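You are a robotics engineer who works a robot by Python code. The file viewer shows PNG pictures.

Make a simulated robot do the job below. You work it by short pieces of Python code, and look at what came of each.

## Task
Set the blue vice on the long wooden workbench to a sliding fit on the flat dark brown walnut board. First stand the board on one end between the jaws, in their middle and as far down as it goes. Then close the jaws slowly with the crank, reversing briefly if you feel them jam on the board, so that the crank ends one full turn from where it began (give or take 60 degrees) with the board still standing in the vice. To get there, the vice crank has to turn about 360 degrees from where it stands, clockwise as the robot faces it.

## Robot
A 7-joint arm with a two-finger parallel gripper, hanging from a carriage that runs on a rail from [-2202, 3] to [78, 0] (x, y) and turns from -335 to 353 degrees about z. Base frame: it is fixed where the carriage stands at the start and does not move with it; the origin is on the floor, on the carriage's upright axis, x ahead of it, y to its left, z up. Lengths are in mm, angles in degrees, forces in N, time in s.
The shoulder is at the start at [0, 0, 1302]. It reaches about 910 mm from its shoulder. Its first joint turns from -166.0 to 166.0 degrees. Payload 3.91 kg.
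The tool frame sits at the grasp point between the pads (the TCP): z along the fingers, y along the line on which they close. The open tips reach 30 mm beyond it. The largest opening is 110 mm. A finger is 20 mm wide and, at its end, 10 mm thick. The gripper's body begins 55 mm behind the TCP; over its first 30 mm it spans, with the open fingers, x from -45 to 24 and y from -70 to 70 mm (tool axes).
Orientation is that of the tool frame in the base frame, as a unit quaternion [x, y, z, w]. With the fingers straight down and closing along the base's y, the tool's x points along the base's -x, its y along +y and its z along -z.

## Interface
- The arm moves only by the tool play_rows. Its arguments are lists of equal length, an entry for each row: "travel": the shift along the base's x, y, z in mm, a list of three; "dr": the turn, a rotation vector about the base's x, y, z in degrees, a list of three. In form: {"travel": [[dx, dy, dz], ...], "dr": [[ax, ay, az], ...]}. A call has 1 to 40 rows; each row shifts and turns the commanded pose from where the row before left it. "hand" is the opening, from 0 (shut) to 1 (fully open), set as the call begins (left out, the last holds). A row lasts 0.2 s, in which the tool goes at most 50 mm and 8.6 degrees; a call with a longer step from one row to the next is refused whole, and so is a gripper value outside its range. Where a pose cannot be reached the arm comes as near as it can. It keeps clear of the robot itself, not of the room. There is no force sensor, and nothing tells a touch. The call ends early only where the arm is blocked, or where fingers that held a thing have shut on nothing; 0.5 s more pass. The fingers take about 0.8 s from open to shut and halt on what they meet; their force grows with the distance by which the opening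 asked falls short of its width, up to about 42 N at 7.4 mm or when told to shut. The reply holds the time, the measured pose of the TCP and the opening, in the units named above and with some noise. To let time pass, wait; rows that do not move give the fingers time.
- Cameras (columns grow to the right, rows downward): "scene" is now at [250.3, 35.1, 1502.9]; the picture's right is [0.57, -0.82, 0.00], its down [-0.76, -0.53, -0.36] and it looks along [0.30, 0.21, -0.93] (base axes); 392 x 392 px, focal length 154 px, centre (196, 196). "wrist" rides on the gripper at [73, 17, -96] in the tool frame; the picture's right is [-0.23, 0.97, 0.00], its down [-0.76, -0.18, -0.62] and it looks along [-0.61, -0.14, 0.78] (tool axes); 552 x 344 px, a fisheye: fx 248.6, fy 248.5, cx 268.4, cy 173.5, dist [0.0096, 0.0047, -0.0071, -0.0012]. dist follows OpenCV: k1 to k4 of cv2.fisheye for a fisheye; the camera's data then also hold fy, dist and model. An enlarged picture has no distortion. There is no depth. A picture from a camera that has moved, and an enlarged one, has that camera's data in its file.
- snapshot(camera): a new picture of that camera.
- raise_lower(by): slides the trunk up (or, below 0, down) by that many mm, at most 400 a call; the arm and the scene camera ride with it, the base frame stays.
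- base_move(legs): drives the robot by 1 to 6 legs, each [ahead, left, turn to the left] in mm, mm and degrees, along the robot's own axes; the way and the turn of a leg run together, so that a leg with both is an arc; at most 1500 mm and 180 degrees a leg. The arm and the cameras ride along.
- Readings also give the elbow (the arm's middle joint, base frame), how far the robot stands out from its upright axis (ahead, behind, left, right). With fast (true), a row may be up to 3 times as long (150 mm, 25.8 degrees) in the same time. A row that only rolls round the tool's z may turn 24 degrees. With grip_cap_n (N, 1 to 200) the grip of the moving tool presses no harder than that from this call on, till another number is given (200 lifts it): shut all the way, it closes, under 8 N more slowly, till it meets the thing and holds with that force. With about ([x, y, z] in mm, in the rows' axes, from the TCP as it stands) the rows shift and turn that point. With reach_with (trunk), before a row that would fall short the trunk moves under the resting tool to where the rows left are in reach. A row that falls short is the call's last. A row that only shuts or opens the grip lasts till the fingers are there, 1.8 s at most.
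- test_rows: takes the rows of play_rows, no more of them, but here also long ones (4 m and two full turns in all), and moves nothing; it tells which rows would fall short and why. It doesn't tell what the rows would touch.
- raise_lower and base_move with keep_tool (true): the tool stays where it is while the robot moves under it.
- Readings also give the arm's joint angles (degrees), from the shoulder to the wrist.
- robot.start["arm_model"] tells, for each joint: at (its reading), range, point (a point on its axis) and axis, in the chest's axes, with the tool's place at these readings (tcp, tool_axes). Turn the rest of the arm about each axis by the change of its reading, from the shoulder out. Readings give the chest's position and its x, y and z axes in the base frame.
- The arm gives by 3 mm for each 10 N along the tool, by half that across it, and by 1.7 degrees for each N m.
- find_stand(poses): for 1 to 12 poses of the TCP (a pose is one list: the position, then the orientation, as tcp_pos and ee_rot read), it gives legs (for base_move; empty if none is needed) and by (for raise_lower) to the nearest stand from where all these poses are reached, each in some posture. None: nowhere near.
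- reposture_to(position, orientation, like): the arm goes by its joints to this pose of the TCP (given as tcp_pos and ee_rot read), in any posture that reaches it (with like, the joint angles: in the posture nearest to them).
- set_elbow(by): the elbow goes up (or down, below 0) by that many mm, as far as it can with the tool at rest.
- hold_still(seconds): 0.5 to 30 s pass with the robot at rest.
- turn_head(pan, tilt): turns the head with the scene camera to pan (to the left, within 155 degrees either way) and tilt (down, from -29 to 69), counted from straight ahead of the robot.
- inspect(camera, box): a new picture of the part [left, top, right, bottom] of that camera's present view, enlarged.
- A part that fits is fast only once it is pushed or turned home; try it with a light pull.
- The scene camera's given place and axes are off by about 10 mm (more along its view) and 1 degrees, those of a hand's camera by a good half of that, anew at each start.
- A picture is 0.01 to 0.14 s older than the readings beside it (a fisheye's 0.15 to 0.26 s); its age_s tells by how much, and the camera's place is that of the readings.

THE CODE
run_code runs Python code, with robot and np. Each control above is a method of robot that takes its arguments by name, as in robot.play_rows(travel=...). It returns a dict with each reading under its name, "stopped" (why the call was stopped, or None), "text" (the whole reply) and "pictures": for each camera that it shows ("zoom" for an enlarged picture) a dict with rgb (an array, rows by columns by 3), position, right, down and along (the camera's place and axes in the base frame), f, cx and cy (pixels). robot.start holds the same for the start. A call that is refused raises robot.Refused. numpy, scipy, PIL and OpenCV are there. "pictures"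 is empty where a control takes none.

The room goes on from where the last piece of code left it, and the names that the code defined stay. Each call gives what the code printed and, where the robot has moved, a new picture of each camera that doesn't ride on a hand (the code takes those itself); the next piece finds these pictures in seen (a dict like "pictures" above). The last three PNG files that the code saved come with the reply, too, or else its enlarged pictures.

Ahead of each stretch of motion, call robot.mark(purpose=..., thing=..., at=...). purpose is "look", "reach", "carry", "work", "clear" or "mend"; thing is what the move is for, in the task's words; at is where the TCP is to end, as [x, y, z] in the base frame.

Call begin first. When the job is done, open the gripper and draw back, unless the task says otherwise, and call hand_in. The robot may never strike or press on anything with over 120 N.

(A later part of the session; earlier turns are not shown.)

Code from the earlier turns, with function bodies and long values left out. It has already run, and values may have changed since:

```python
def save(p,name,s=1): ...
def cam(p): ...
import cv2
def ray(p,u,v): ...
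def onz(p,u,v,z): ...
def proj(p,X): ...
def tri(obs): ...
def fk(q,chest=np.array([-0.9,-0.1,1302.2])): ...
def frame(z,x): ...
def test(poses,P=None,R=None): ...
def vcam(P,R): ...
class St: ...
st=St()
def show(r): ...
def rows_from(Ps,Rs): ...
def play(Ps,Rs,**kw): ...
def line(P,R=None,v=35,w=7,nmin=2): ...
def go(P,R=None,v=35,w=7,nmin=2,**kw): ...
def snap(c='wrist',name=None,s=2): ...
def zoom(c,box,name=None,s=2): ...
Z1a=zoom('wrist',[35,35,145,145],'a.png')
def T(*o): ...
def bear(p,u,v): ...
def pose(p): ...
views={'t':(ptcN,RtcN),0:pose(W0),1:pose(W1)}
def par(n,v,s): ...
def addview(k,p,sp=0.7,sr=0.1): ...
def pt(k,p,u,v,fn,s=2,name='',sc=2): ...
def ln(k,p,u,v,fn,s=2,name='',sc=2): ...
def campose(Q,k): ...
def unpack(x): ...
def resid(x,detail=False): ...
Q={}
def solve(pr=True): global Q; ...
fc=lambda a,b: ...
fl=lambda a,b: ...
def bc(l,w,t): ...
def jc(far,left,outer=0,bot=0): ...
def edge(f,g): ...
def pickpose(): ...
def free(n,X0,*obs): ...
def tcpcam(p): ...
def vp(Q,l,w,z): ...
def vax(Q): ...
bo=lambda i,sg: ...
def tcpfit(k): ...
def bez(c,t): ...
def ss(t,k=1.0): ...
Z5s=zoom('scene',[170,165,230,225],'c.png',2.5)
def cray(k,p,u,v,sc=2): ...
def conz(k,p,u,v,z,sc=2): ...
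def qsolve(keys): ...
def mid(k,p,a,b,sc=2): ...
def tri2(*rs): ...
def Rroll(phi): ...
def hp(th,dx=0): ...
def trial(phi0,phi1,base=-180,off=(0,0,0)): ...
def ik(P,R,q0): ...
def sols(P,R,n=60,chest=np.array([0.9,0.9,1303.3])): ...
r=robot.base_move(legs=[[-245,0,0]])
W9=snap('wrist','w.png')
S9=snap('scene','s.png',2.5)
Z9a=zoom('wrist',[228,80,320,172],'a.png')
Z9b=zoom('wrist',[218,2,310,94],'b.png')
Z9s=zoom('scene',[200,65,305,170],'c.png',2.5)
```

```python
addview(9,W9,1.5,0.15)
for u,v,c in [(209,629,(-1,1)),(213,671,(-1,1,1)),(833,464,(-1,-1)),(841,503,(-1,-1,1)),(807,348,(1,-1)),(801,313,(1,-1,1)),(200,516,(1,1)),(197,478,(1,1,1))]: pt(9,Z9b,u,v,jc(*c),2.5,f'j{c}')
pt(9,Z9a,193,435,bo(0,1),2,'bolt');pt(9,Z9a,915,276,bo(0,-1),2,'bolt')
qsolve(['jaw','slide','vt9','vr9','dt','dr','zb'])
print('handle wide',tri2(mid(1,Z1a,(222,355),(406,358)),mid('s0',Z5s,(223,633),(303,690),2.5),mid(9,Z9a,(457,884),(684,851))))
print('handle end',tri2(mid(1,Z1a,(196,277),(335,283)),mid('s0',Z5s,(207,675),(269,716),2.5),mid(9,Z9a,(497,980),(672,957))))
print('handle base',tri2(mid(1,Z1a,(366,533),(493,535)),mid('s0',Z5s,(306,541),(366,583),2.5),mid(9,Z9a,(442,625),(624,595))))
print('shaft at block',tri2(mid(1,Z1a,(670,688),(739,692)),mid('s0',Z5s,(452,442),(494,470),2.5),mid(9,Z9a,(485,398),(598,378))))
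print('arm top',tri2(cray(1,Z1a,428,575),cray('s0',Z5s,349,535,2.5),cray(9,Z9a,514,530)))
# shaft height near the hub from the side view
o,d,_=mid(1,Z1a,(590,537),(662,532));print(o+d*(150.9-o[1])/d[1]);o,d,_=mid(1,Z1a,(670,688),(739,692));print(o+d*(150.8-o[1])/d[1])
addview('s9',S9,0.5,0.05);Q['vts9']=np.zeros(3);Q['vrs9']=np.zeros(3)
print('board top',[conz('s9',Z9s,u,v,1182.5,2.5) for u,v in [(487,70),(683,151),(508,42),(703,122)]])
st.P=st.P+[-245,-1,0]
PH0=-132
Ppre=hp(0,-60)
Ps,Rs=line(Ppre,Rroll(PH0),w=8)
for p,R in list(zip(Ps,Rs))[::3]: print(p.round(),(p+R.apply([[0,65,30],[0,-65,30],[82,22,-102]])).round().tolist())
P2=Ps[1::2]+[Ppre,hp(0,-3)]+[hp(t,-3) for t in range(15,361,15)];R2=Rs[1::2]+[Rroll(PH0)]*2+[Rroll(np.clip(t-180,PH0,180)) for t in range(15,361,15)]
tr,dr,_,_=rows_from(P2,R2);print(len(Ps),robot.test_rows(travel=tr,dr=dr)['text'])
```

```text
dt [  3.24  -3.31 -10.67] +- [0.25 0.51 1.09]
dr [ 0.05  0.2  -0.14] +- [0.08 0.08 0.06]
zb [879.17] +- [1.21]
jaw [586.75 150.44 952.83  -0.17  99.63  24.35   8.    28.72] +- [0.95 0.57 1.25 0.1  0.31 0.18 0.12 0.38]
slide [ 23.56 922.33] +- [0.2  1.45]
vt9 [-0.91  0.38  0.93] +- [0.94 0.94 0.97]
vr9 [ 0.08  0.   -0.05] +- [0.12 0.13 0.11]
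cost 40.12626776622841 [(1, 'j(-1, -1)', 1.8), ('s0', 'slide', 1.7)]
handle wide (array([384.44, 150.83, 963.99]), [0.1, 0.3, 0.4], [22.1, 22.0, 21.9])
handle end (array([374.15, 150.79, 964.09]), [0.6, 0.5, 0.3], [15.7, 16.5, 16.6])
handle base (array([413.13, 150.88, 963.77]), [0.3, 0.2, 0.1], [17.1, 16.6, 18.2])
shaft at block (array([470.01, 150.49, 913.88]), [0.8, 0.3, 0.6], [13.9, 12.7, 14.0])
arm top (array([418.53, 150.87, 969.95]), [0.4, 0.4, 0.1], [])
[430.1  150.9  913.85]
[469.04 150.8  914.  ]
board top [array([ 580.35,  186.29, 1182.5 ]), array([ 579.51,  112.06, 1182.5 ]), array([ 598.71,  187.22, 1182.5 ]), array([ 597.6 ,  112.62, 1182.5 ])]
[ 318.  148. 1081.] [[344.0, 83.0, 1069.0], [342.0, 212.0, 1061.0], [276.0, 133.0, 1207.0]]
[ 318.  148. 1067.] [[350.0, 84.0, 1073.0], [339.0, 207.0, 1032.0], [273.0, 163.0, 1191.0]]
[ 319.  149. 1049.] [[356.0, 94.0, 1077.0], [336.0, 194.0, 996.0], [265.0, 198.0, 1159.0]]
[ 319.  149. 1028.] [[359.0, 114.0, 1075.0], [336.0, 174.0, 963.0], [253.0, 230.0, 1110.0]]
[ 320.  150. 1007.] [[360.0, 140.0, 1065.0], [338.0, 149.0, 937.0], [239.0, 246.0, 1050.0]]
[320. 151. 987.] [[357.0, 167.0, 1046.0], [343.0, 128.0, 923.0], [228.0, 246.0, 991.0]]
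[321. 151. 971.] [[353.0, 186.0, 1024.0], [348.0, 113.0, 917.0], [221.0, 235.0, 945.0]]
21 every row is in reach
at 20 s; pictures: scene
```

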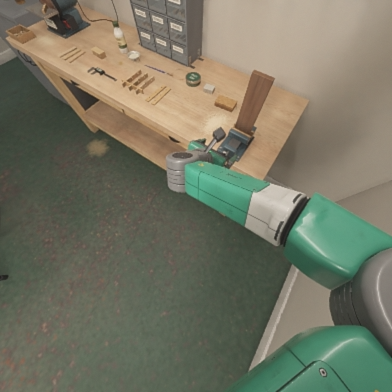

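```python
AX=np.array([378,150.8,913.9]);RAD=50.0
robot.mark(purpose='reach',thing='vice crank',at=hp(0).tolist())
r=go(hp(0,-52),Rroll(PH0),w=8,hand=0.45)
r10=r;W10=snap('wrist','w.png');print(tcpcam(W10)[0])
Z10a=zoom('wrist',[190,20,370,200],'a.png')
```

```text
{'stopped': None, 'time_s': 25.0, 'tcp_pos': [325.6, 150.6, 964.7], 'ee_rot': [0.289, 0.647, 0.289, 0.644], 'grip_width': 49.3, 'joint angles': [9.5, 87.4, -146.9, 97.0, -9.4, -93.6, -166.1], 'elbow': [105.8, -40.2, 1253.5], 'chest position': [-245.3, 0.4, 1302.3]}
cmd [326.  150.8 963.9] err [-0.4 -0.2  0.8] [0.24 0.22 0.1 ]
[326.1  150.99 965.  ]
a.png (552, 552, 3) {'position': [229.9, 216.6, 929.3], 'right': [0.0028, 0.4812, 0.8766], 'down': [-0.6212, -0.6861, 0.3786], 'along': [0.7836, -0.5456, 0.297], 'f': 630.1, 'cx': 236.3, 'cy': 478.3, 'age_s': 0.193}
at 25 s; pictures: scene, w.png, a.png
```

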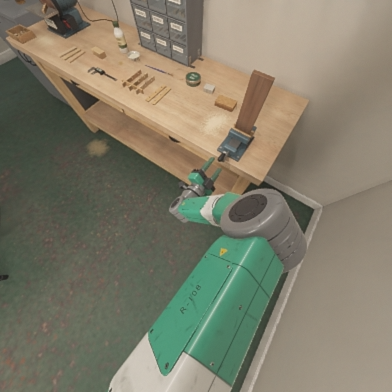

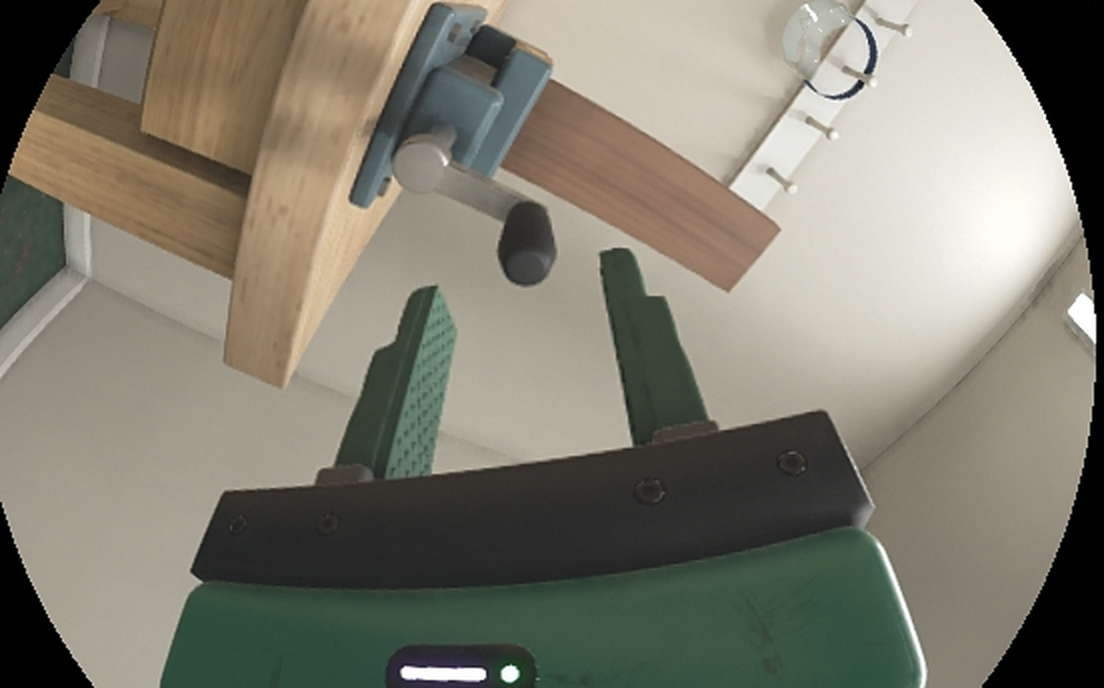

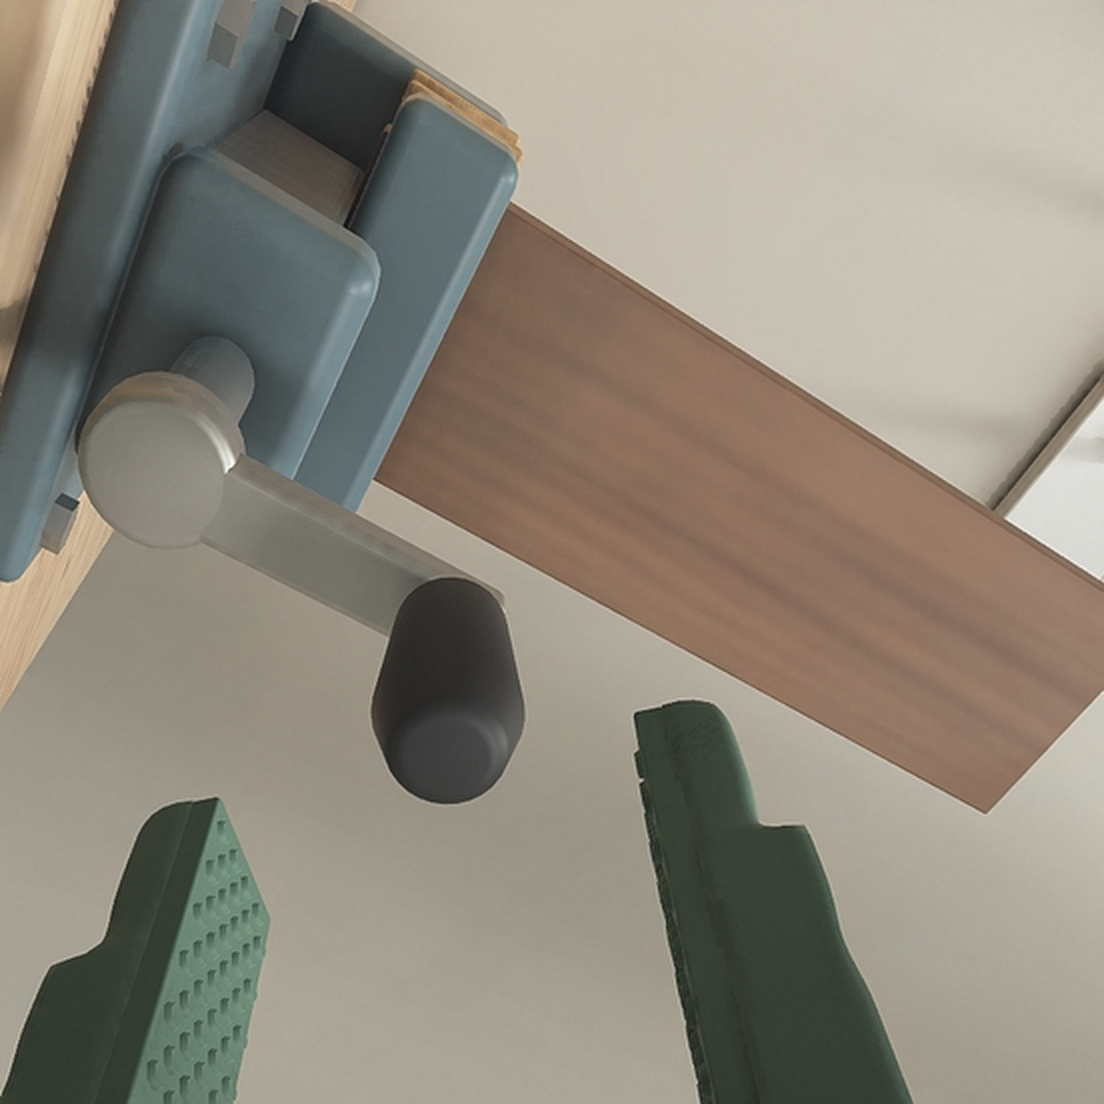

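```python
def rawview(k,p):
    views[k]=pose(p);par(f'vt{k}',[0,0,0],1.0);par(f'vr{k}',[0,0,0],0.12);Q[f'vt{k}']=np.zeros(3);Q[f'vr{k}']=np.zeros(3)
rawview(10,W10)
def onx(r_,x): o,d=r_[:2];return o+d*(x-o[0])/d[0]
m=mid(10,Z10a,(371,712),(525,712));print('wide',onx(m,384.4),22/m[2],np.linalg.norm(onx(m,384.4)-m[0]))
print('end',onx(cray(10,Z10a,446,757),374.1))
print('hub',onx(cray(10,Z10a,155,475),413.5),onx(cray(10,Z10a,155,475),416))
print(tri2(mid(1,Z1a,(222,355),(406,358)),mid(9,Z9a,(457,884),(684,851)),m))
Z10s=zoom('scene',[190,130,255,195],'c.png',2.5)
```

```text
wide [384.4  151.65 964.84] 183.6751042134607 181.10270661038507
end [374.1  150.36 965.4 ]
hub [413.5  151.19 915.39] [416.   150.2  915.23]
(array([384.34, 151.32, 964.72]), [0.3, 0.4, 0.3], [22.0, 21.8, 21.7])
c.png (392, 392, 3) {'position': [4.7, 34.8, 1503.7], 'right': [0.5702, -0.8215, 0.0], 'down': [-0.7656, -0.5314, -0.3625], 'along': [0.2978, 0.2067, -0.932], 'f': 929.5, 'cx': 36.2, 'cy': 398.0, 'age_s': 0.117}
at 25 s; pictures: c.png
```

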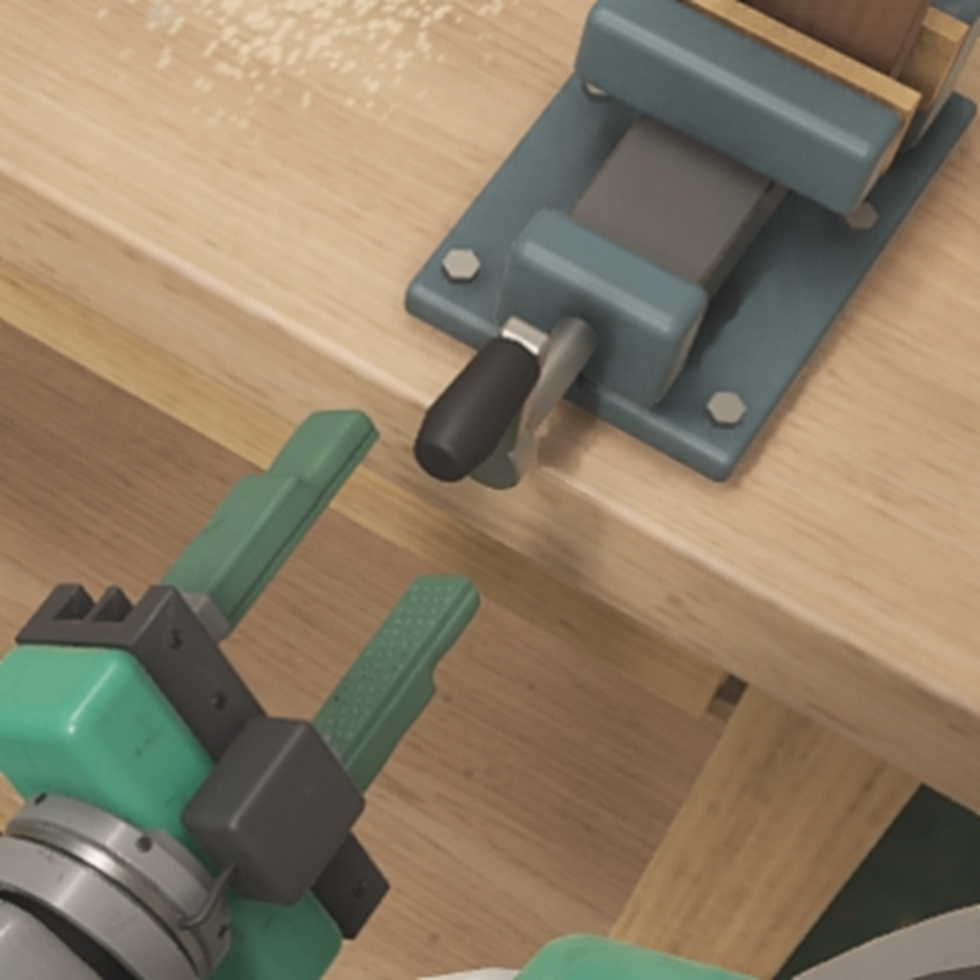

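```python
robot.mark(purpose='reach',thing='vice crank',at=hp(0).tolist())
r=go(hp(0),v=16)
if not r['stopped']:
    r=play([st.P],[st.R],hand=0,grip_cap_n=25)
r11=r;W11=snap('wrist','w.png');print(tcpcam(W11)[0])
Z11a=zoom('wrist',[160,70,350,260],'a.png')
Z11s=zoom('scene',[195,115,260,180],'c.png',2.5)
```

```text
{'stopped': None, 'time_s': 26.5, 'tcp_pos': [378.0, 151.0, 963.8], 'ee_rot': [0.291, 0.646, 0.289, 0.644], 'grip_width': 49.3, 'joint angles': [8.4, 86.9, -146.2, 87.2, -8.7, -85.0, -165.2], 'elbow': [107.8, -29.6, 1254.1], 'chest position': [-245.4, 0.3, 1302.3]}
cmd [378.  150.8 963.9] err [ 0.   0.2 -0.1] [ 0.42  0.21 -0.08]
{'stopped': None, 'time_s': 28.3, 'tcp_pos': [377.9, 150.9, 963.4], 'ee_rot': [0.29, 0.646, 0.288, 0.644], 'grip_width': 21.6, 'joint angles': [8.4, 86.9, -146.2, 87.2, -8.7, -84.9, -165.2], 'elbow': [107.8, -29.6, 1254.1], 'chest position': [-245.5, 0.3, 1302.3]}
cmd [378.  150.8 963.9] err [-0.1  0.1 -0.5] [ 0.27  0.21 -0.08]
[377.99 151.95 963.88]
a.png (552, 552, 3) {'position': [281.8, 217.7, 928.4], 'right': [0.0028, 0.4781, 0.8783], 'down': [-0.6214, -0.6874, 0.3762], 'along': [0.7835, -0.5468, 0.2952], 'f': 641.2, 'cx': 318.7, 'cy': 303.2, 'age_s': 0.189}
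c.png (392, 392, 3) {'position': [4.5, 34.7, 1503.6], 'right': [0.5702, -0.8215, -0.0001], 'down': [-0.7657, -0.5315, -0.3622], 'along': [0.2975, 0.2066, -0.9321], 'f': 929.5, 'cx': 6.0, 'cy': 488.5, 'age_s': 0.112}
at 28 s; pictures: scene, w.png, a.png, c.png
```

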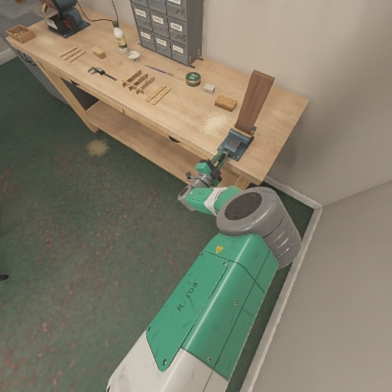

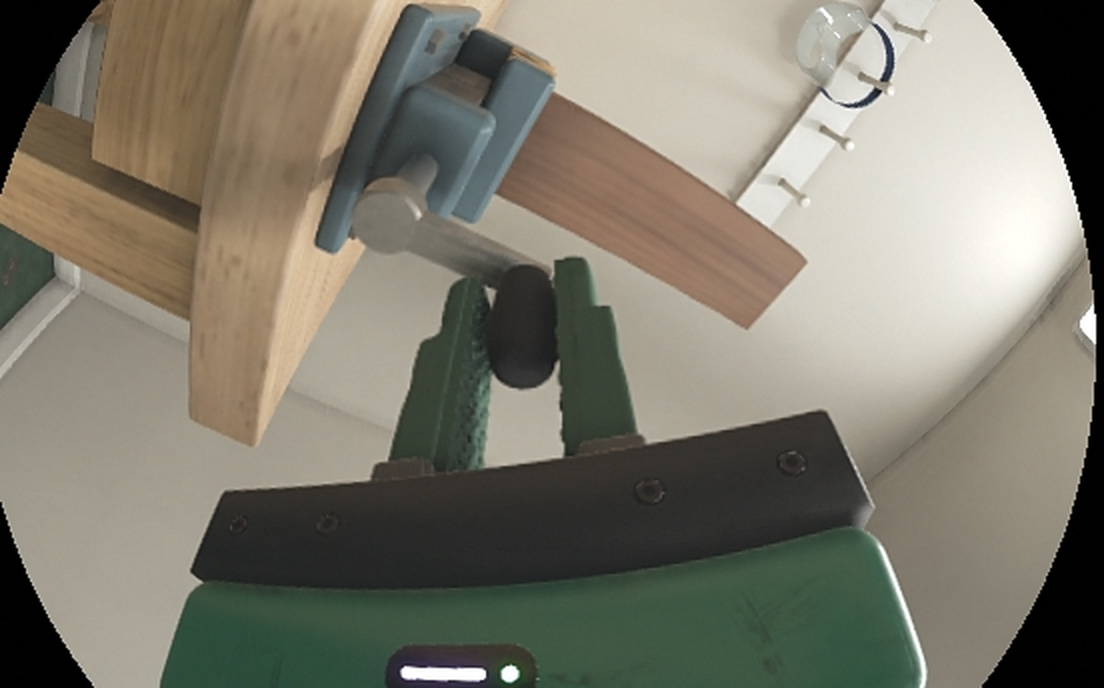

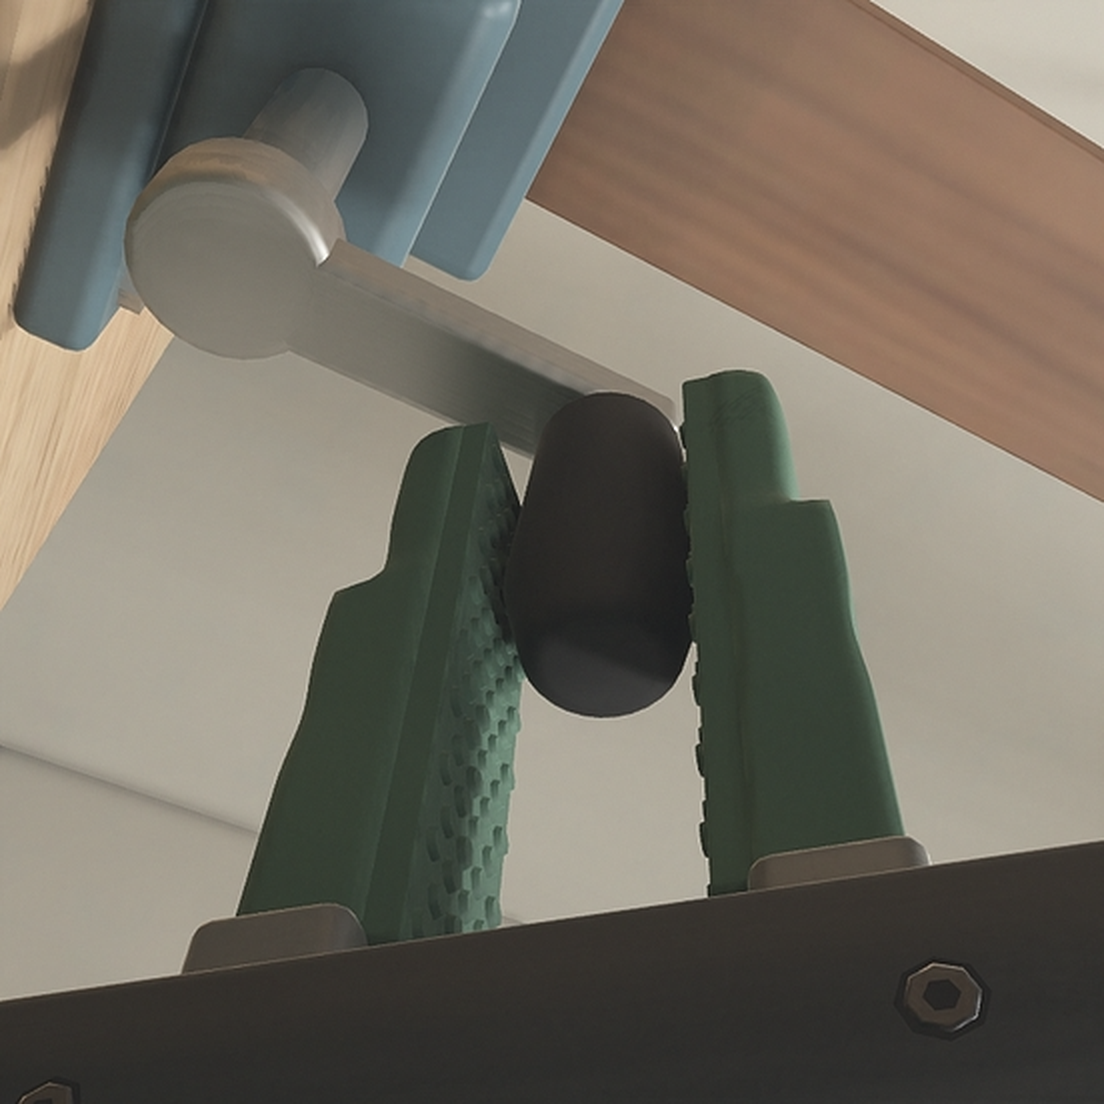

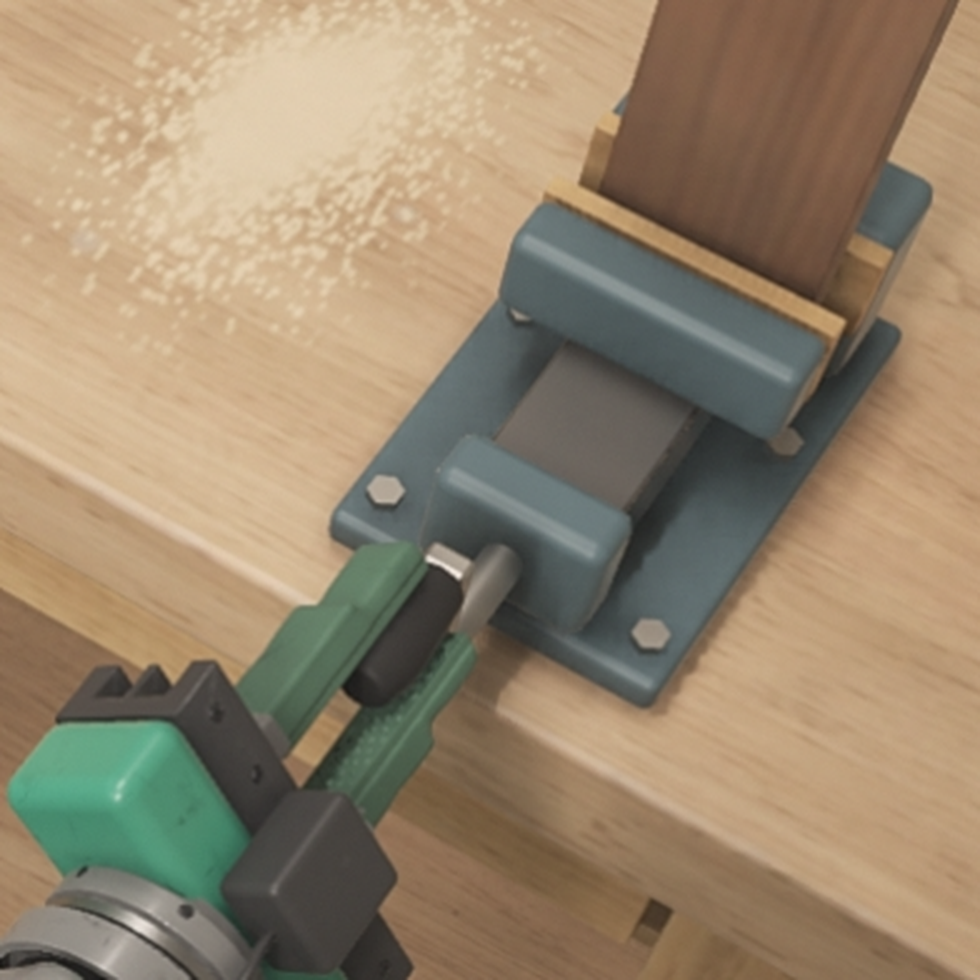

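```python
def rollof(t): return PH0+t*t/192 if t<96 else t-180
def crank(t0,t1,step=7.5,dx=lambda t:0):
    n=int(round(abs(t1-t0)/step));ts=np.linspace(t0,t1,n+1)[1:]
    r=play([hp(t,dx(t)) for t in ts],[Rroll(rollof(t)) for t in ts])
    d=np.array(r['tcp_pos'])-AX;a=np.degrees(np.arctan2(-d[1],d[2]));a=t1+(a-t1+180)%360-180
    print('hand angle',round(a,1),'radius',np.hypot(d[1],d[2]).round(1));return r,a
robot.mark(purpose='work',thing='vice crank',at=hp(90).tolist())
r,a=crank(0,90)
W12=snap('wrist','w.png')
Z12a=zoom('wrist',[160,70,350,260],'a.png')
Z12s=zoom('scene',[195,115,260,180],'c.png',2.5)
```

```text
{'stopped': None, 'time_s': 31.2, 'tcp_pos': [380.2, 99.8, 917.8], 'ee_rot': [0.503, 0.496, 0.502, 0.499], 'grip_width': 21.8, 'joint angles': [27.1, 69.3, -131.0, 81.8, -33.7, -75.2, -136.5], 'elbow': [55.9, -123.9, 1150.4], 'chest position': [-245.3, -0.1, 1301.8]}
cmd [378.  100.8 913.9] err [ 2.2 -1.   3.9] [ 0.39 -0.11 -0.23]
hand angle 85.6 radius 51.1
a.png (552, 552, 3) {'position': [284.1, 173.2, 934.2], 'right': [-0.0015, -0.2379, 0.9713], 'down': [-0.6262, -0.7571, -0.1863], 'along': [0.7796, -0.6086, -0.1478], 'f': 641.2, 'cx': 318.7, 'cy': 303.2, 'age_s': 0.201}
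c.png (392, 392, 3) {'position': [4.7, 34.4, 1503.1], 'right': [0.5702, -0.8215, 0.0004], 'down': [-0.7657, -0.5316, -0.3622], 'along': [0.2978, 0.2062, -0.9321], 'f': 929.5, 'cx': 6.0, 'cy': 488.5, 'age_s': 0.125}
at 31 s; pictures: scene, w.png, a.png, c.png
```

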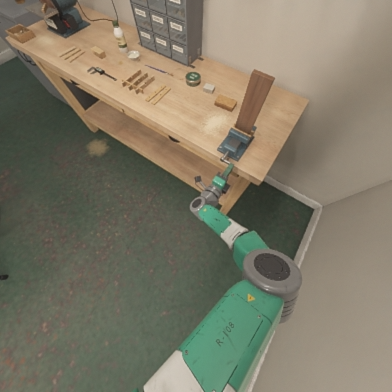

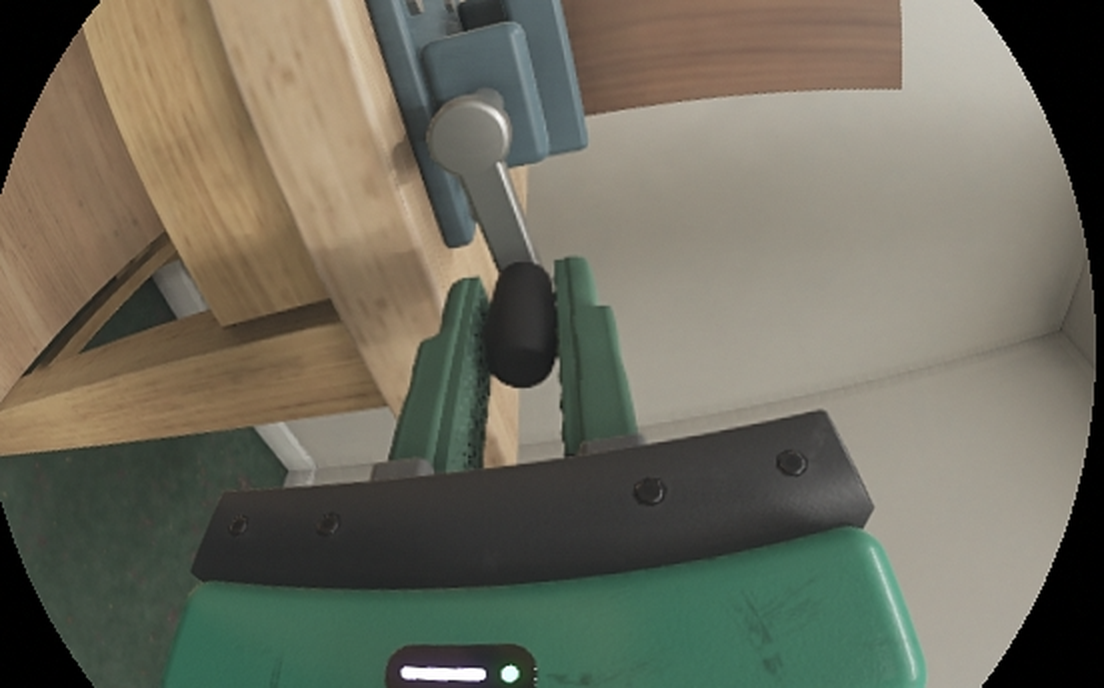

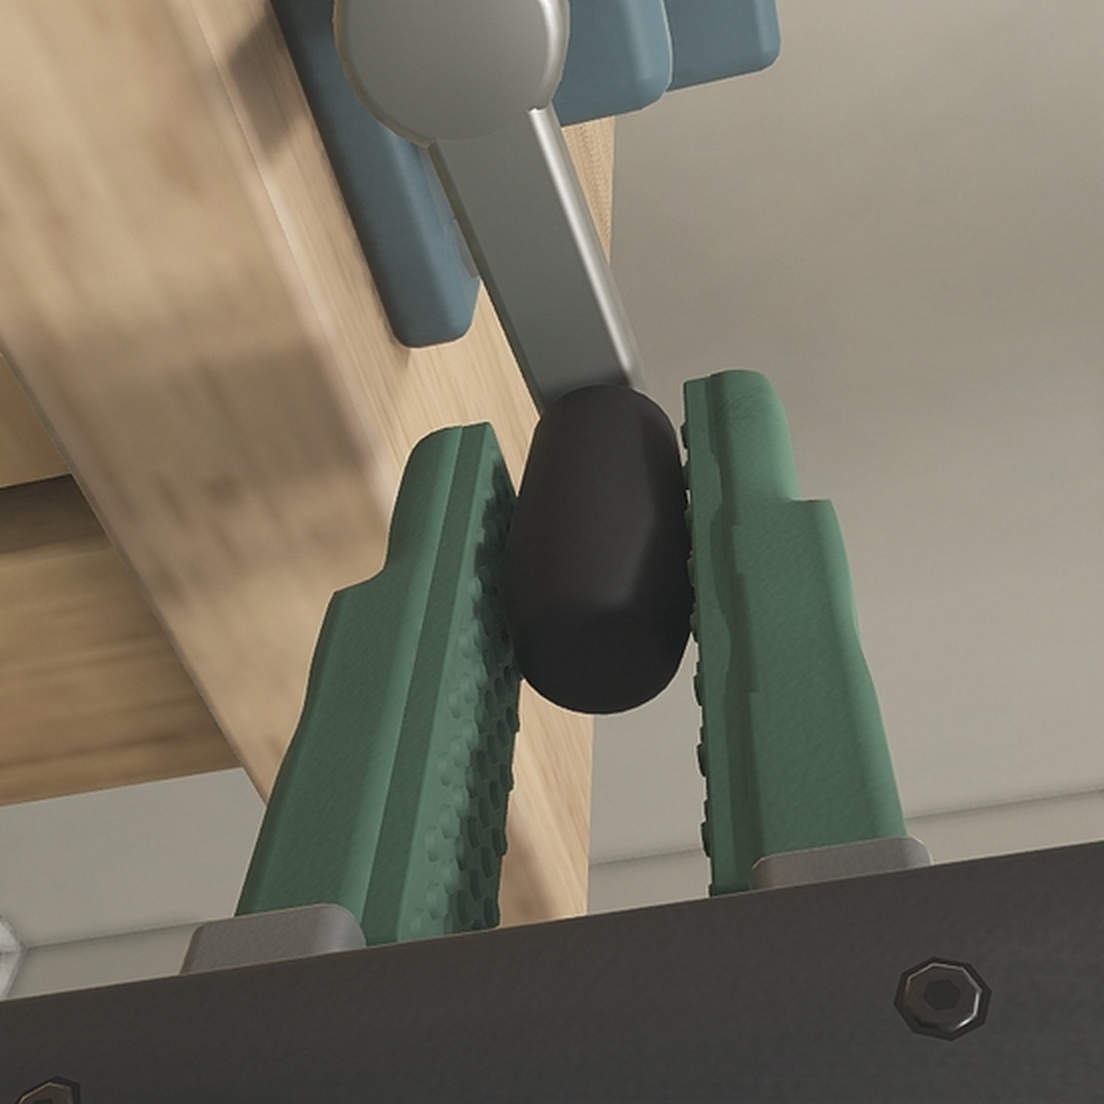

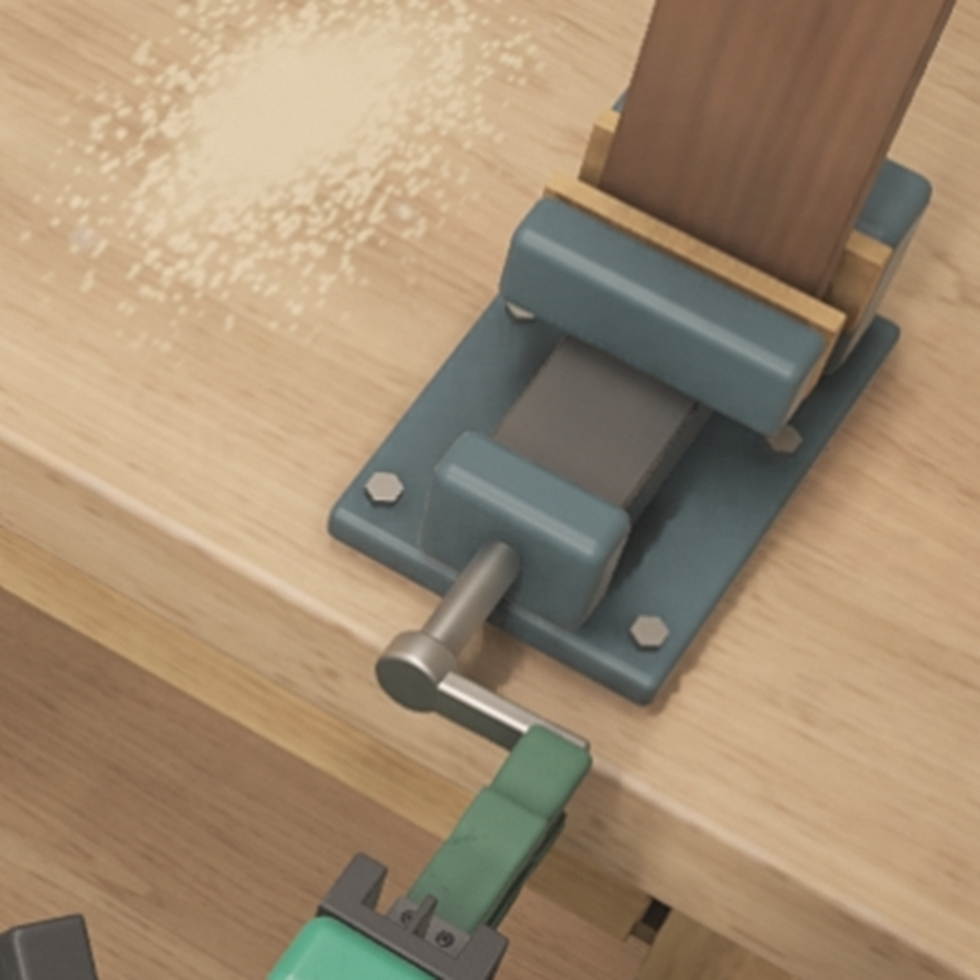

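```python
def shift(A,B,box,sc=2.5):
    g=lambda p:cv2.resize(cv2.cvtColor(p['rgb'],cv2.COLOR_RGB2GRAY),None,fx=10,fy=10,interpolation=cv2.INTER_CUBIC).astype(np.float32)
    a,b=g(A),g(B);l,t,r_,bt=[int(v*10/sc) for v in box];m=80
    res=cv2.matchTemplate(b[t-m:bt+m,l-m:r_+m],a[t:bt,l:r_],cv2.TM_CCOEFF_NORMED);_,mx,_,loc=cv2.minMaxLoc(res)
    return (np.array(loc)-m)*sc/10
def jawmove(B):
    ref=(shift(Z11s,B,(250,20,500,280))+shift(Z11s,B,(890,160,945,230)))/2
    s=shift(Z11s,B,(490,215,540,290))-ref;s2=shift(Z11s,B,(760,340,830,410))-ref
    print('ref',ref,'jaw',conz('s9',Z11s,515+s[0],250+s[1],950,2.5)-conz('s9',Z11s,515,250,950,2.5),conz('s9',Z11s,795+s2[0],375+s2[1],950,2.5)-conz('s9',Z11s,795,375,950,2.5))
    return ref
jawmove(Z12s)
def ony(r_,y): o,d=r_[:2];return o+d*(y-o[1])/d[1]
# lowest point of the hub's front rim against the bolt, before and after
print(conz('s9',Z10s,503,489,902.5,2.5)-conz('s9',Z10s,725,408,896.7,2.5),conz('s9',Z12s,424,712,902.5,2.5)-conz('s9',Z12s,649,631,896.7,2.5))
print(tcpcam(W12)[0])
```

```text
ref [-1.12 -3.  ] jaw [0.93 0.04 0.  ] [ 0.82 -0.04  0.  ]
[-68.74  40.82   5.8 ] [-69.32  41.58   5.8 ]
[379.82 100.02 916.42]
at 31 s; pictures: none, as the robot has not moved
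```

```python
robot.mark(purpose='work',thing='vice crank',at=hp(285).tolist())
r,a=crank(90,195)
if not r['stopped'] and 195-a<10 and abs(r['grip_width']-21.7)<1.5:
    r,a=crank(195,285)
W13=snap('wrist','w.png')
Z13s=zoom('scene',[195,115,260,180],'c.png',2.5);jawmove(Z13s)
```

```text
{'stopped': None, 'time_s': 34.6, 'tcp_pos': [378.8, 160.1, 866.0], 'ee_rot': [0.702, -0.097, 0.699, -0.094], 'grip_width': 21.8, 'joint angles': [24.5, 46.6, -107.2, 66.4, -53.9, -62.7, -42.5], 'elbow': [-2.2, -70.2, 1048.1], 'chest position': [-245.8, -1.5, 1301.3]}
cmd [378.   163.74 865.6 ] err [ 0.8  -3.64  0.4 ] [ 0.53  0.27 -0.21]
hand angle 191.0 radius 48.8
{'stopped': None, 'time_s': 37.6, 'tcp_pos': [377.9, 198.6, 928.5], 'ee_rot': [-0.427, 0.564, -0.427, 0.564], 'grip_width': 21.8, 'joint angles': [26.2, 36.6, -88.6, 76.7, -59.8, -55.1, 27.8], 'elbow': [-38.4, -59.6, 1017.1], 'chest position': [-246.6, -0.6, 1301.7]}
cmd [378.   199.1  926.84] err [-0.1  -0.5   1.66] [ 0.74 -0.   -0.  ]
hand angle 287.0 radius 50.0
c.png (392, 392, 3) {'position': [4.7, 34.7, 1503.1], 'right': [0.5702, -0.8215, 0.0001], 'down': [-0.7657, -0.5315, -0.3623], 'along': [0.2977, 0.2065, -0.9321], 'f': 929.5, 'cx': 6.0, 'cy': 488.5, 'age_s': 0.133}
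ref [ 0.38 -1.25] jaw [ 3.13 -0.02  0.  ] [ 3.15 -0.1   0.  ]
at 38 s; pictures: scene, w.png, c.png
```

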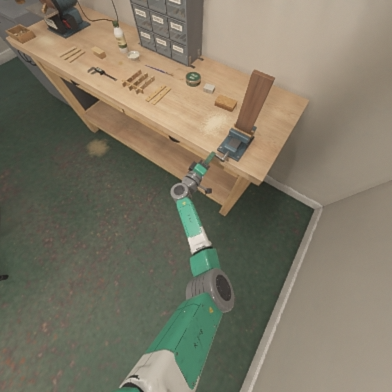

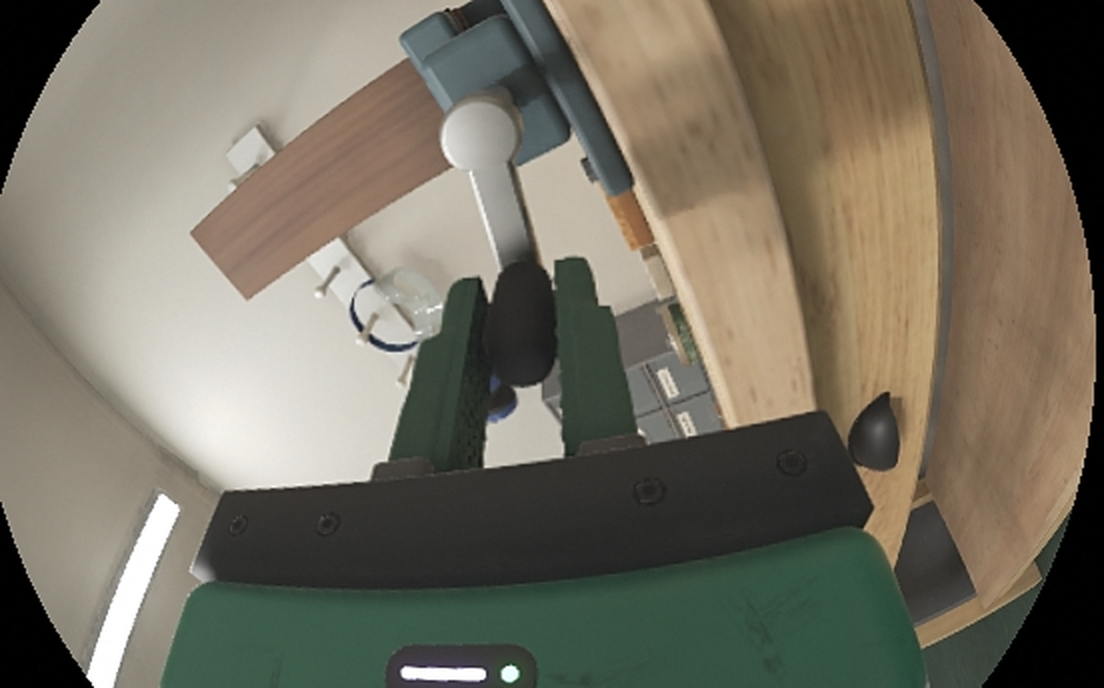

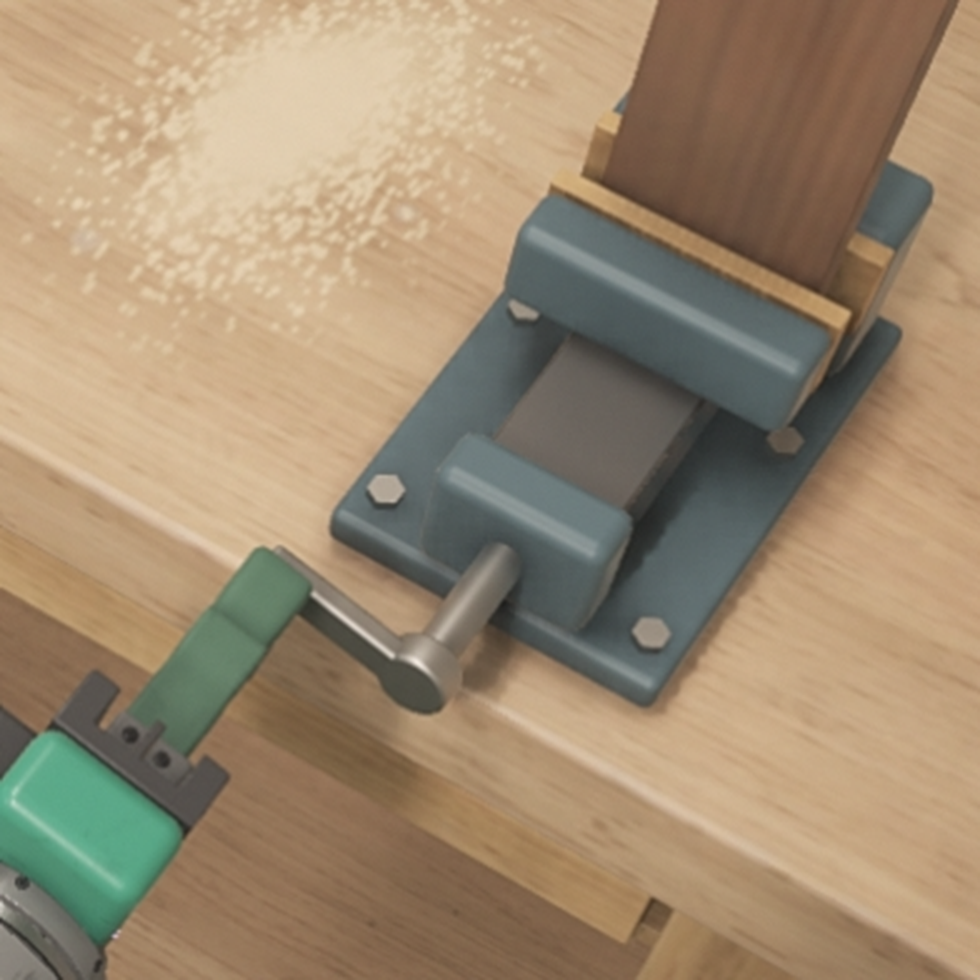

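```python
robot.mark(purpose='work',thing='vice crank',at=hp(360).tolist())
r,a=crank(285,360,step=6.25)
W14=snap('wrist','w.png')
Z14s=zoom('scene',[195,115,260,180],'c.png',2.5);jawmove(Z14s)
```

```text
{'stopped': None, 'time_s': 40.5, 'tcp_pos': [377.7, 151.3, 966.2], 'ee_rot': [0.002, 0.708, 0.002, 0.706], 'grip_width': 21.7, 'joint angles': [36.3, 25.4, -78.0, 87.3, -61.9, -41.7, 86.1], 'elbow': [-97.8, -64.6, 985.4], 'chest position': [-246.6, -0.3, 1301.7]}
cmd [378.  150.8 963.9] err [-0.3  0.5  2.3] [ 0.32  0.16 -0.  ]
hand angle 359.5 radius 52.3
c.png (392, 392, 3) {'position': [4.7, 34.9, 1503.1], 'right': [0.5703, -0.8214, -0.0001], 'down': [-0.7656, -0.5315, -0.3625], 'along': [0.2977, 0.2068, -0.932], 'f': 929.5, 'cx': 6.0, 'cy': 488.5, 'age_s': 0.13}
ref [ 1.25 -0.5 ] jaw [4.06 0.02 0.  ] [ 3.93 -0.07  0.  ]
at 41 s; pictures: scene, w.png, c.png
```

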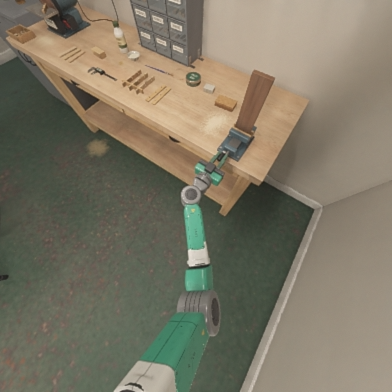

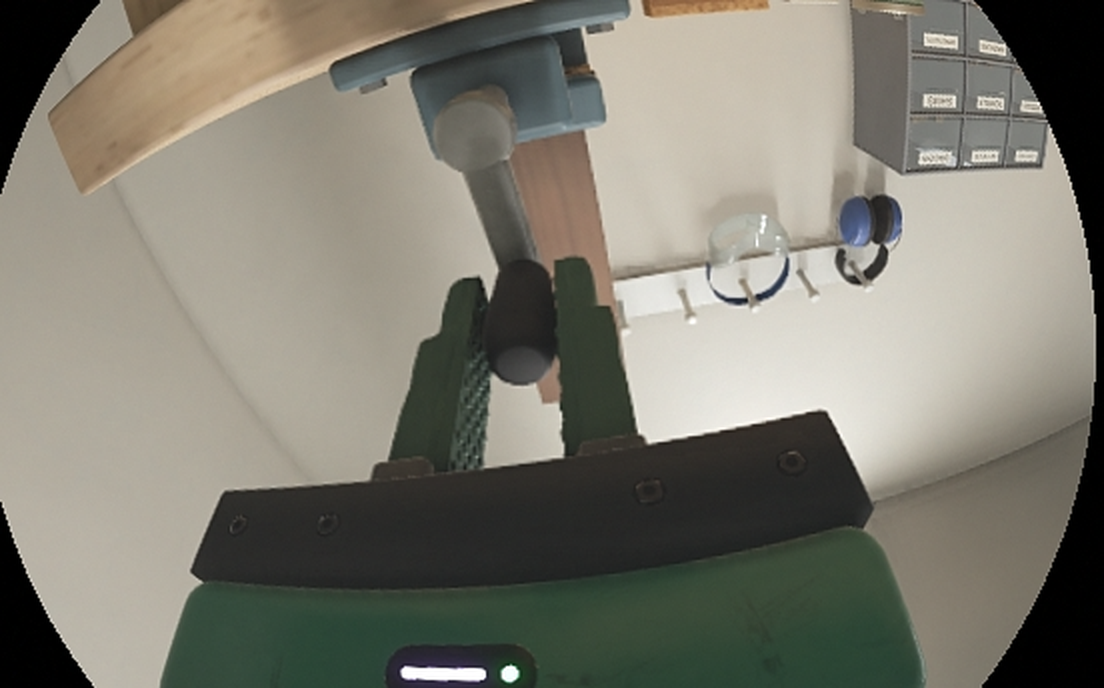

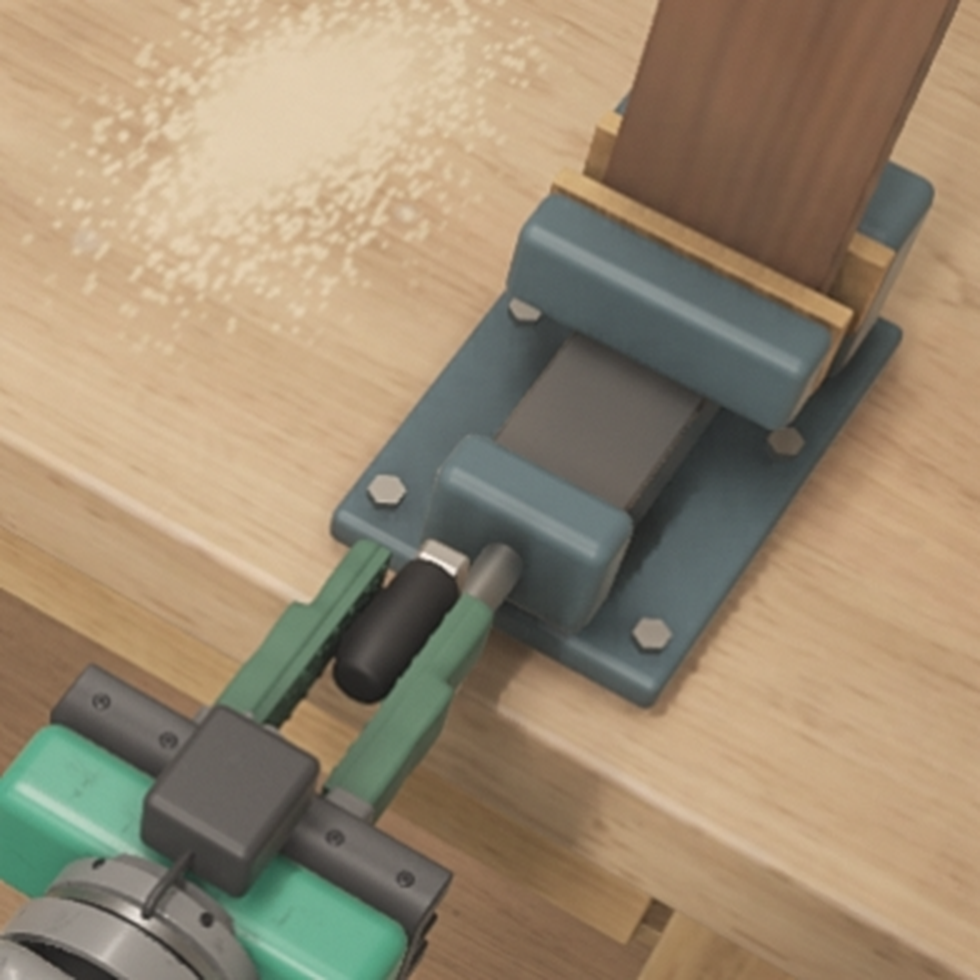

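```python
Pend=hp(360,-125)+[0,0,10]
print(test([(Pend,st.R)],st.P,st.R)['text'])
robot.mark(purpose='clear',thing='vice crank',at=Pend.tolist())
Ps,Rs=line(Pend,v=28)
r=play([st.P]*2+Ps,[st.R]*2+Rs,hand=1,grip_cap_n=200)
W15=snap('wrist','w.png')
Z15s=zoom('scene',[195,115,260,180],'c.png',2.5);jawmove(Z15s)
Z15t=zoom('scene',[200,65,305,170],'a.png',2.5)
```

```text
[[0. 0. 0.]]
every row is in reach
{'stopped': None, 'time_s': 43.3, 'tcp_pos': [253.7, 149.7, 977.4], 'ee_rot': [0.002, 0.707, 0.003, 0.707], 'grip_width': 110.0, 'joint angles': [78.0, 20.6, -121.4, 109.9, -64.7, -48.3, 79.0], 'elbow': [-191.0, -99.1, 963.3], 'chest position': [-246.6, -0.5, 1301.9]}
cmd [253.  150.8 973.9] err [ 0.7 -1.1  3.5] [0.41 0.   0.08]
c.png (392, 392, 3) {'position': [4.7, 34.7, 1503.4], 'right': [0.5702, -0.8215, 0.0], 'down': [-0.7656, -0.5314, -0.3624], 'along': [0.2977, 0.2066, -0.932], 'f': 929.5, 'cx': 6.0, 'cy': 488.5, 'age_s': 0.126}
ref [ 0.25 -0.12] jaw [4.1  0.05 0.  ] [ 3.89 -0.1   0.  ]
a.png (392, 392, 3) {'position': [4.7, 34.7, 1503.4], 'right': [0.5702, -0.8215, 0.0], 'down': [-0.7656, -0.5314, -0.3624], 'along': [0.2977, 0.2066, -0.932], 'f': 575.4, 'cx': -14.9, 'cy': 489.1, 'age_s': 0.126}
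at 43 s; pictures: scene, w.png, c.png, a.png
```

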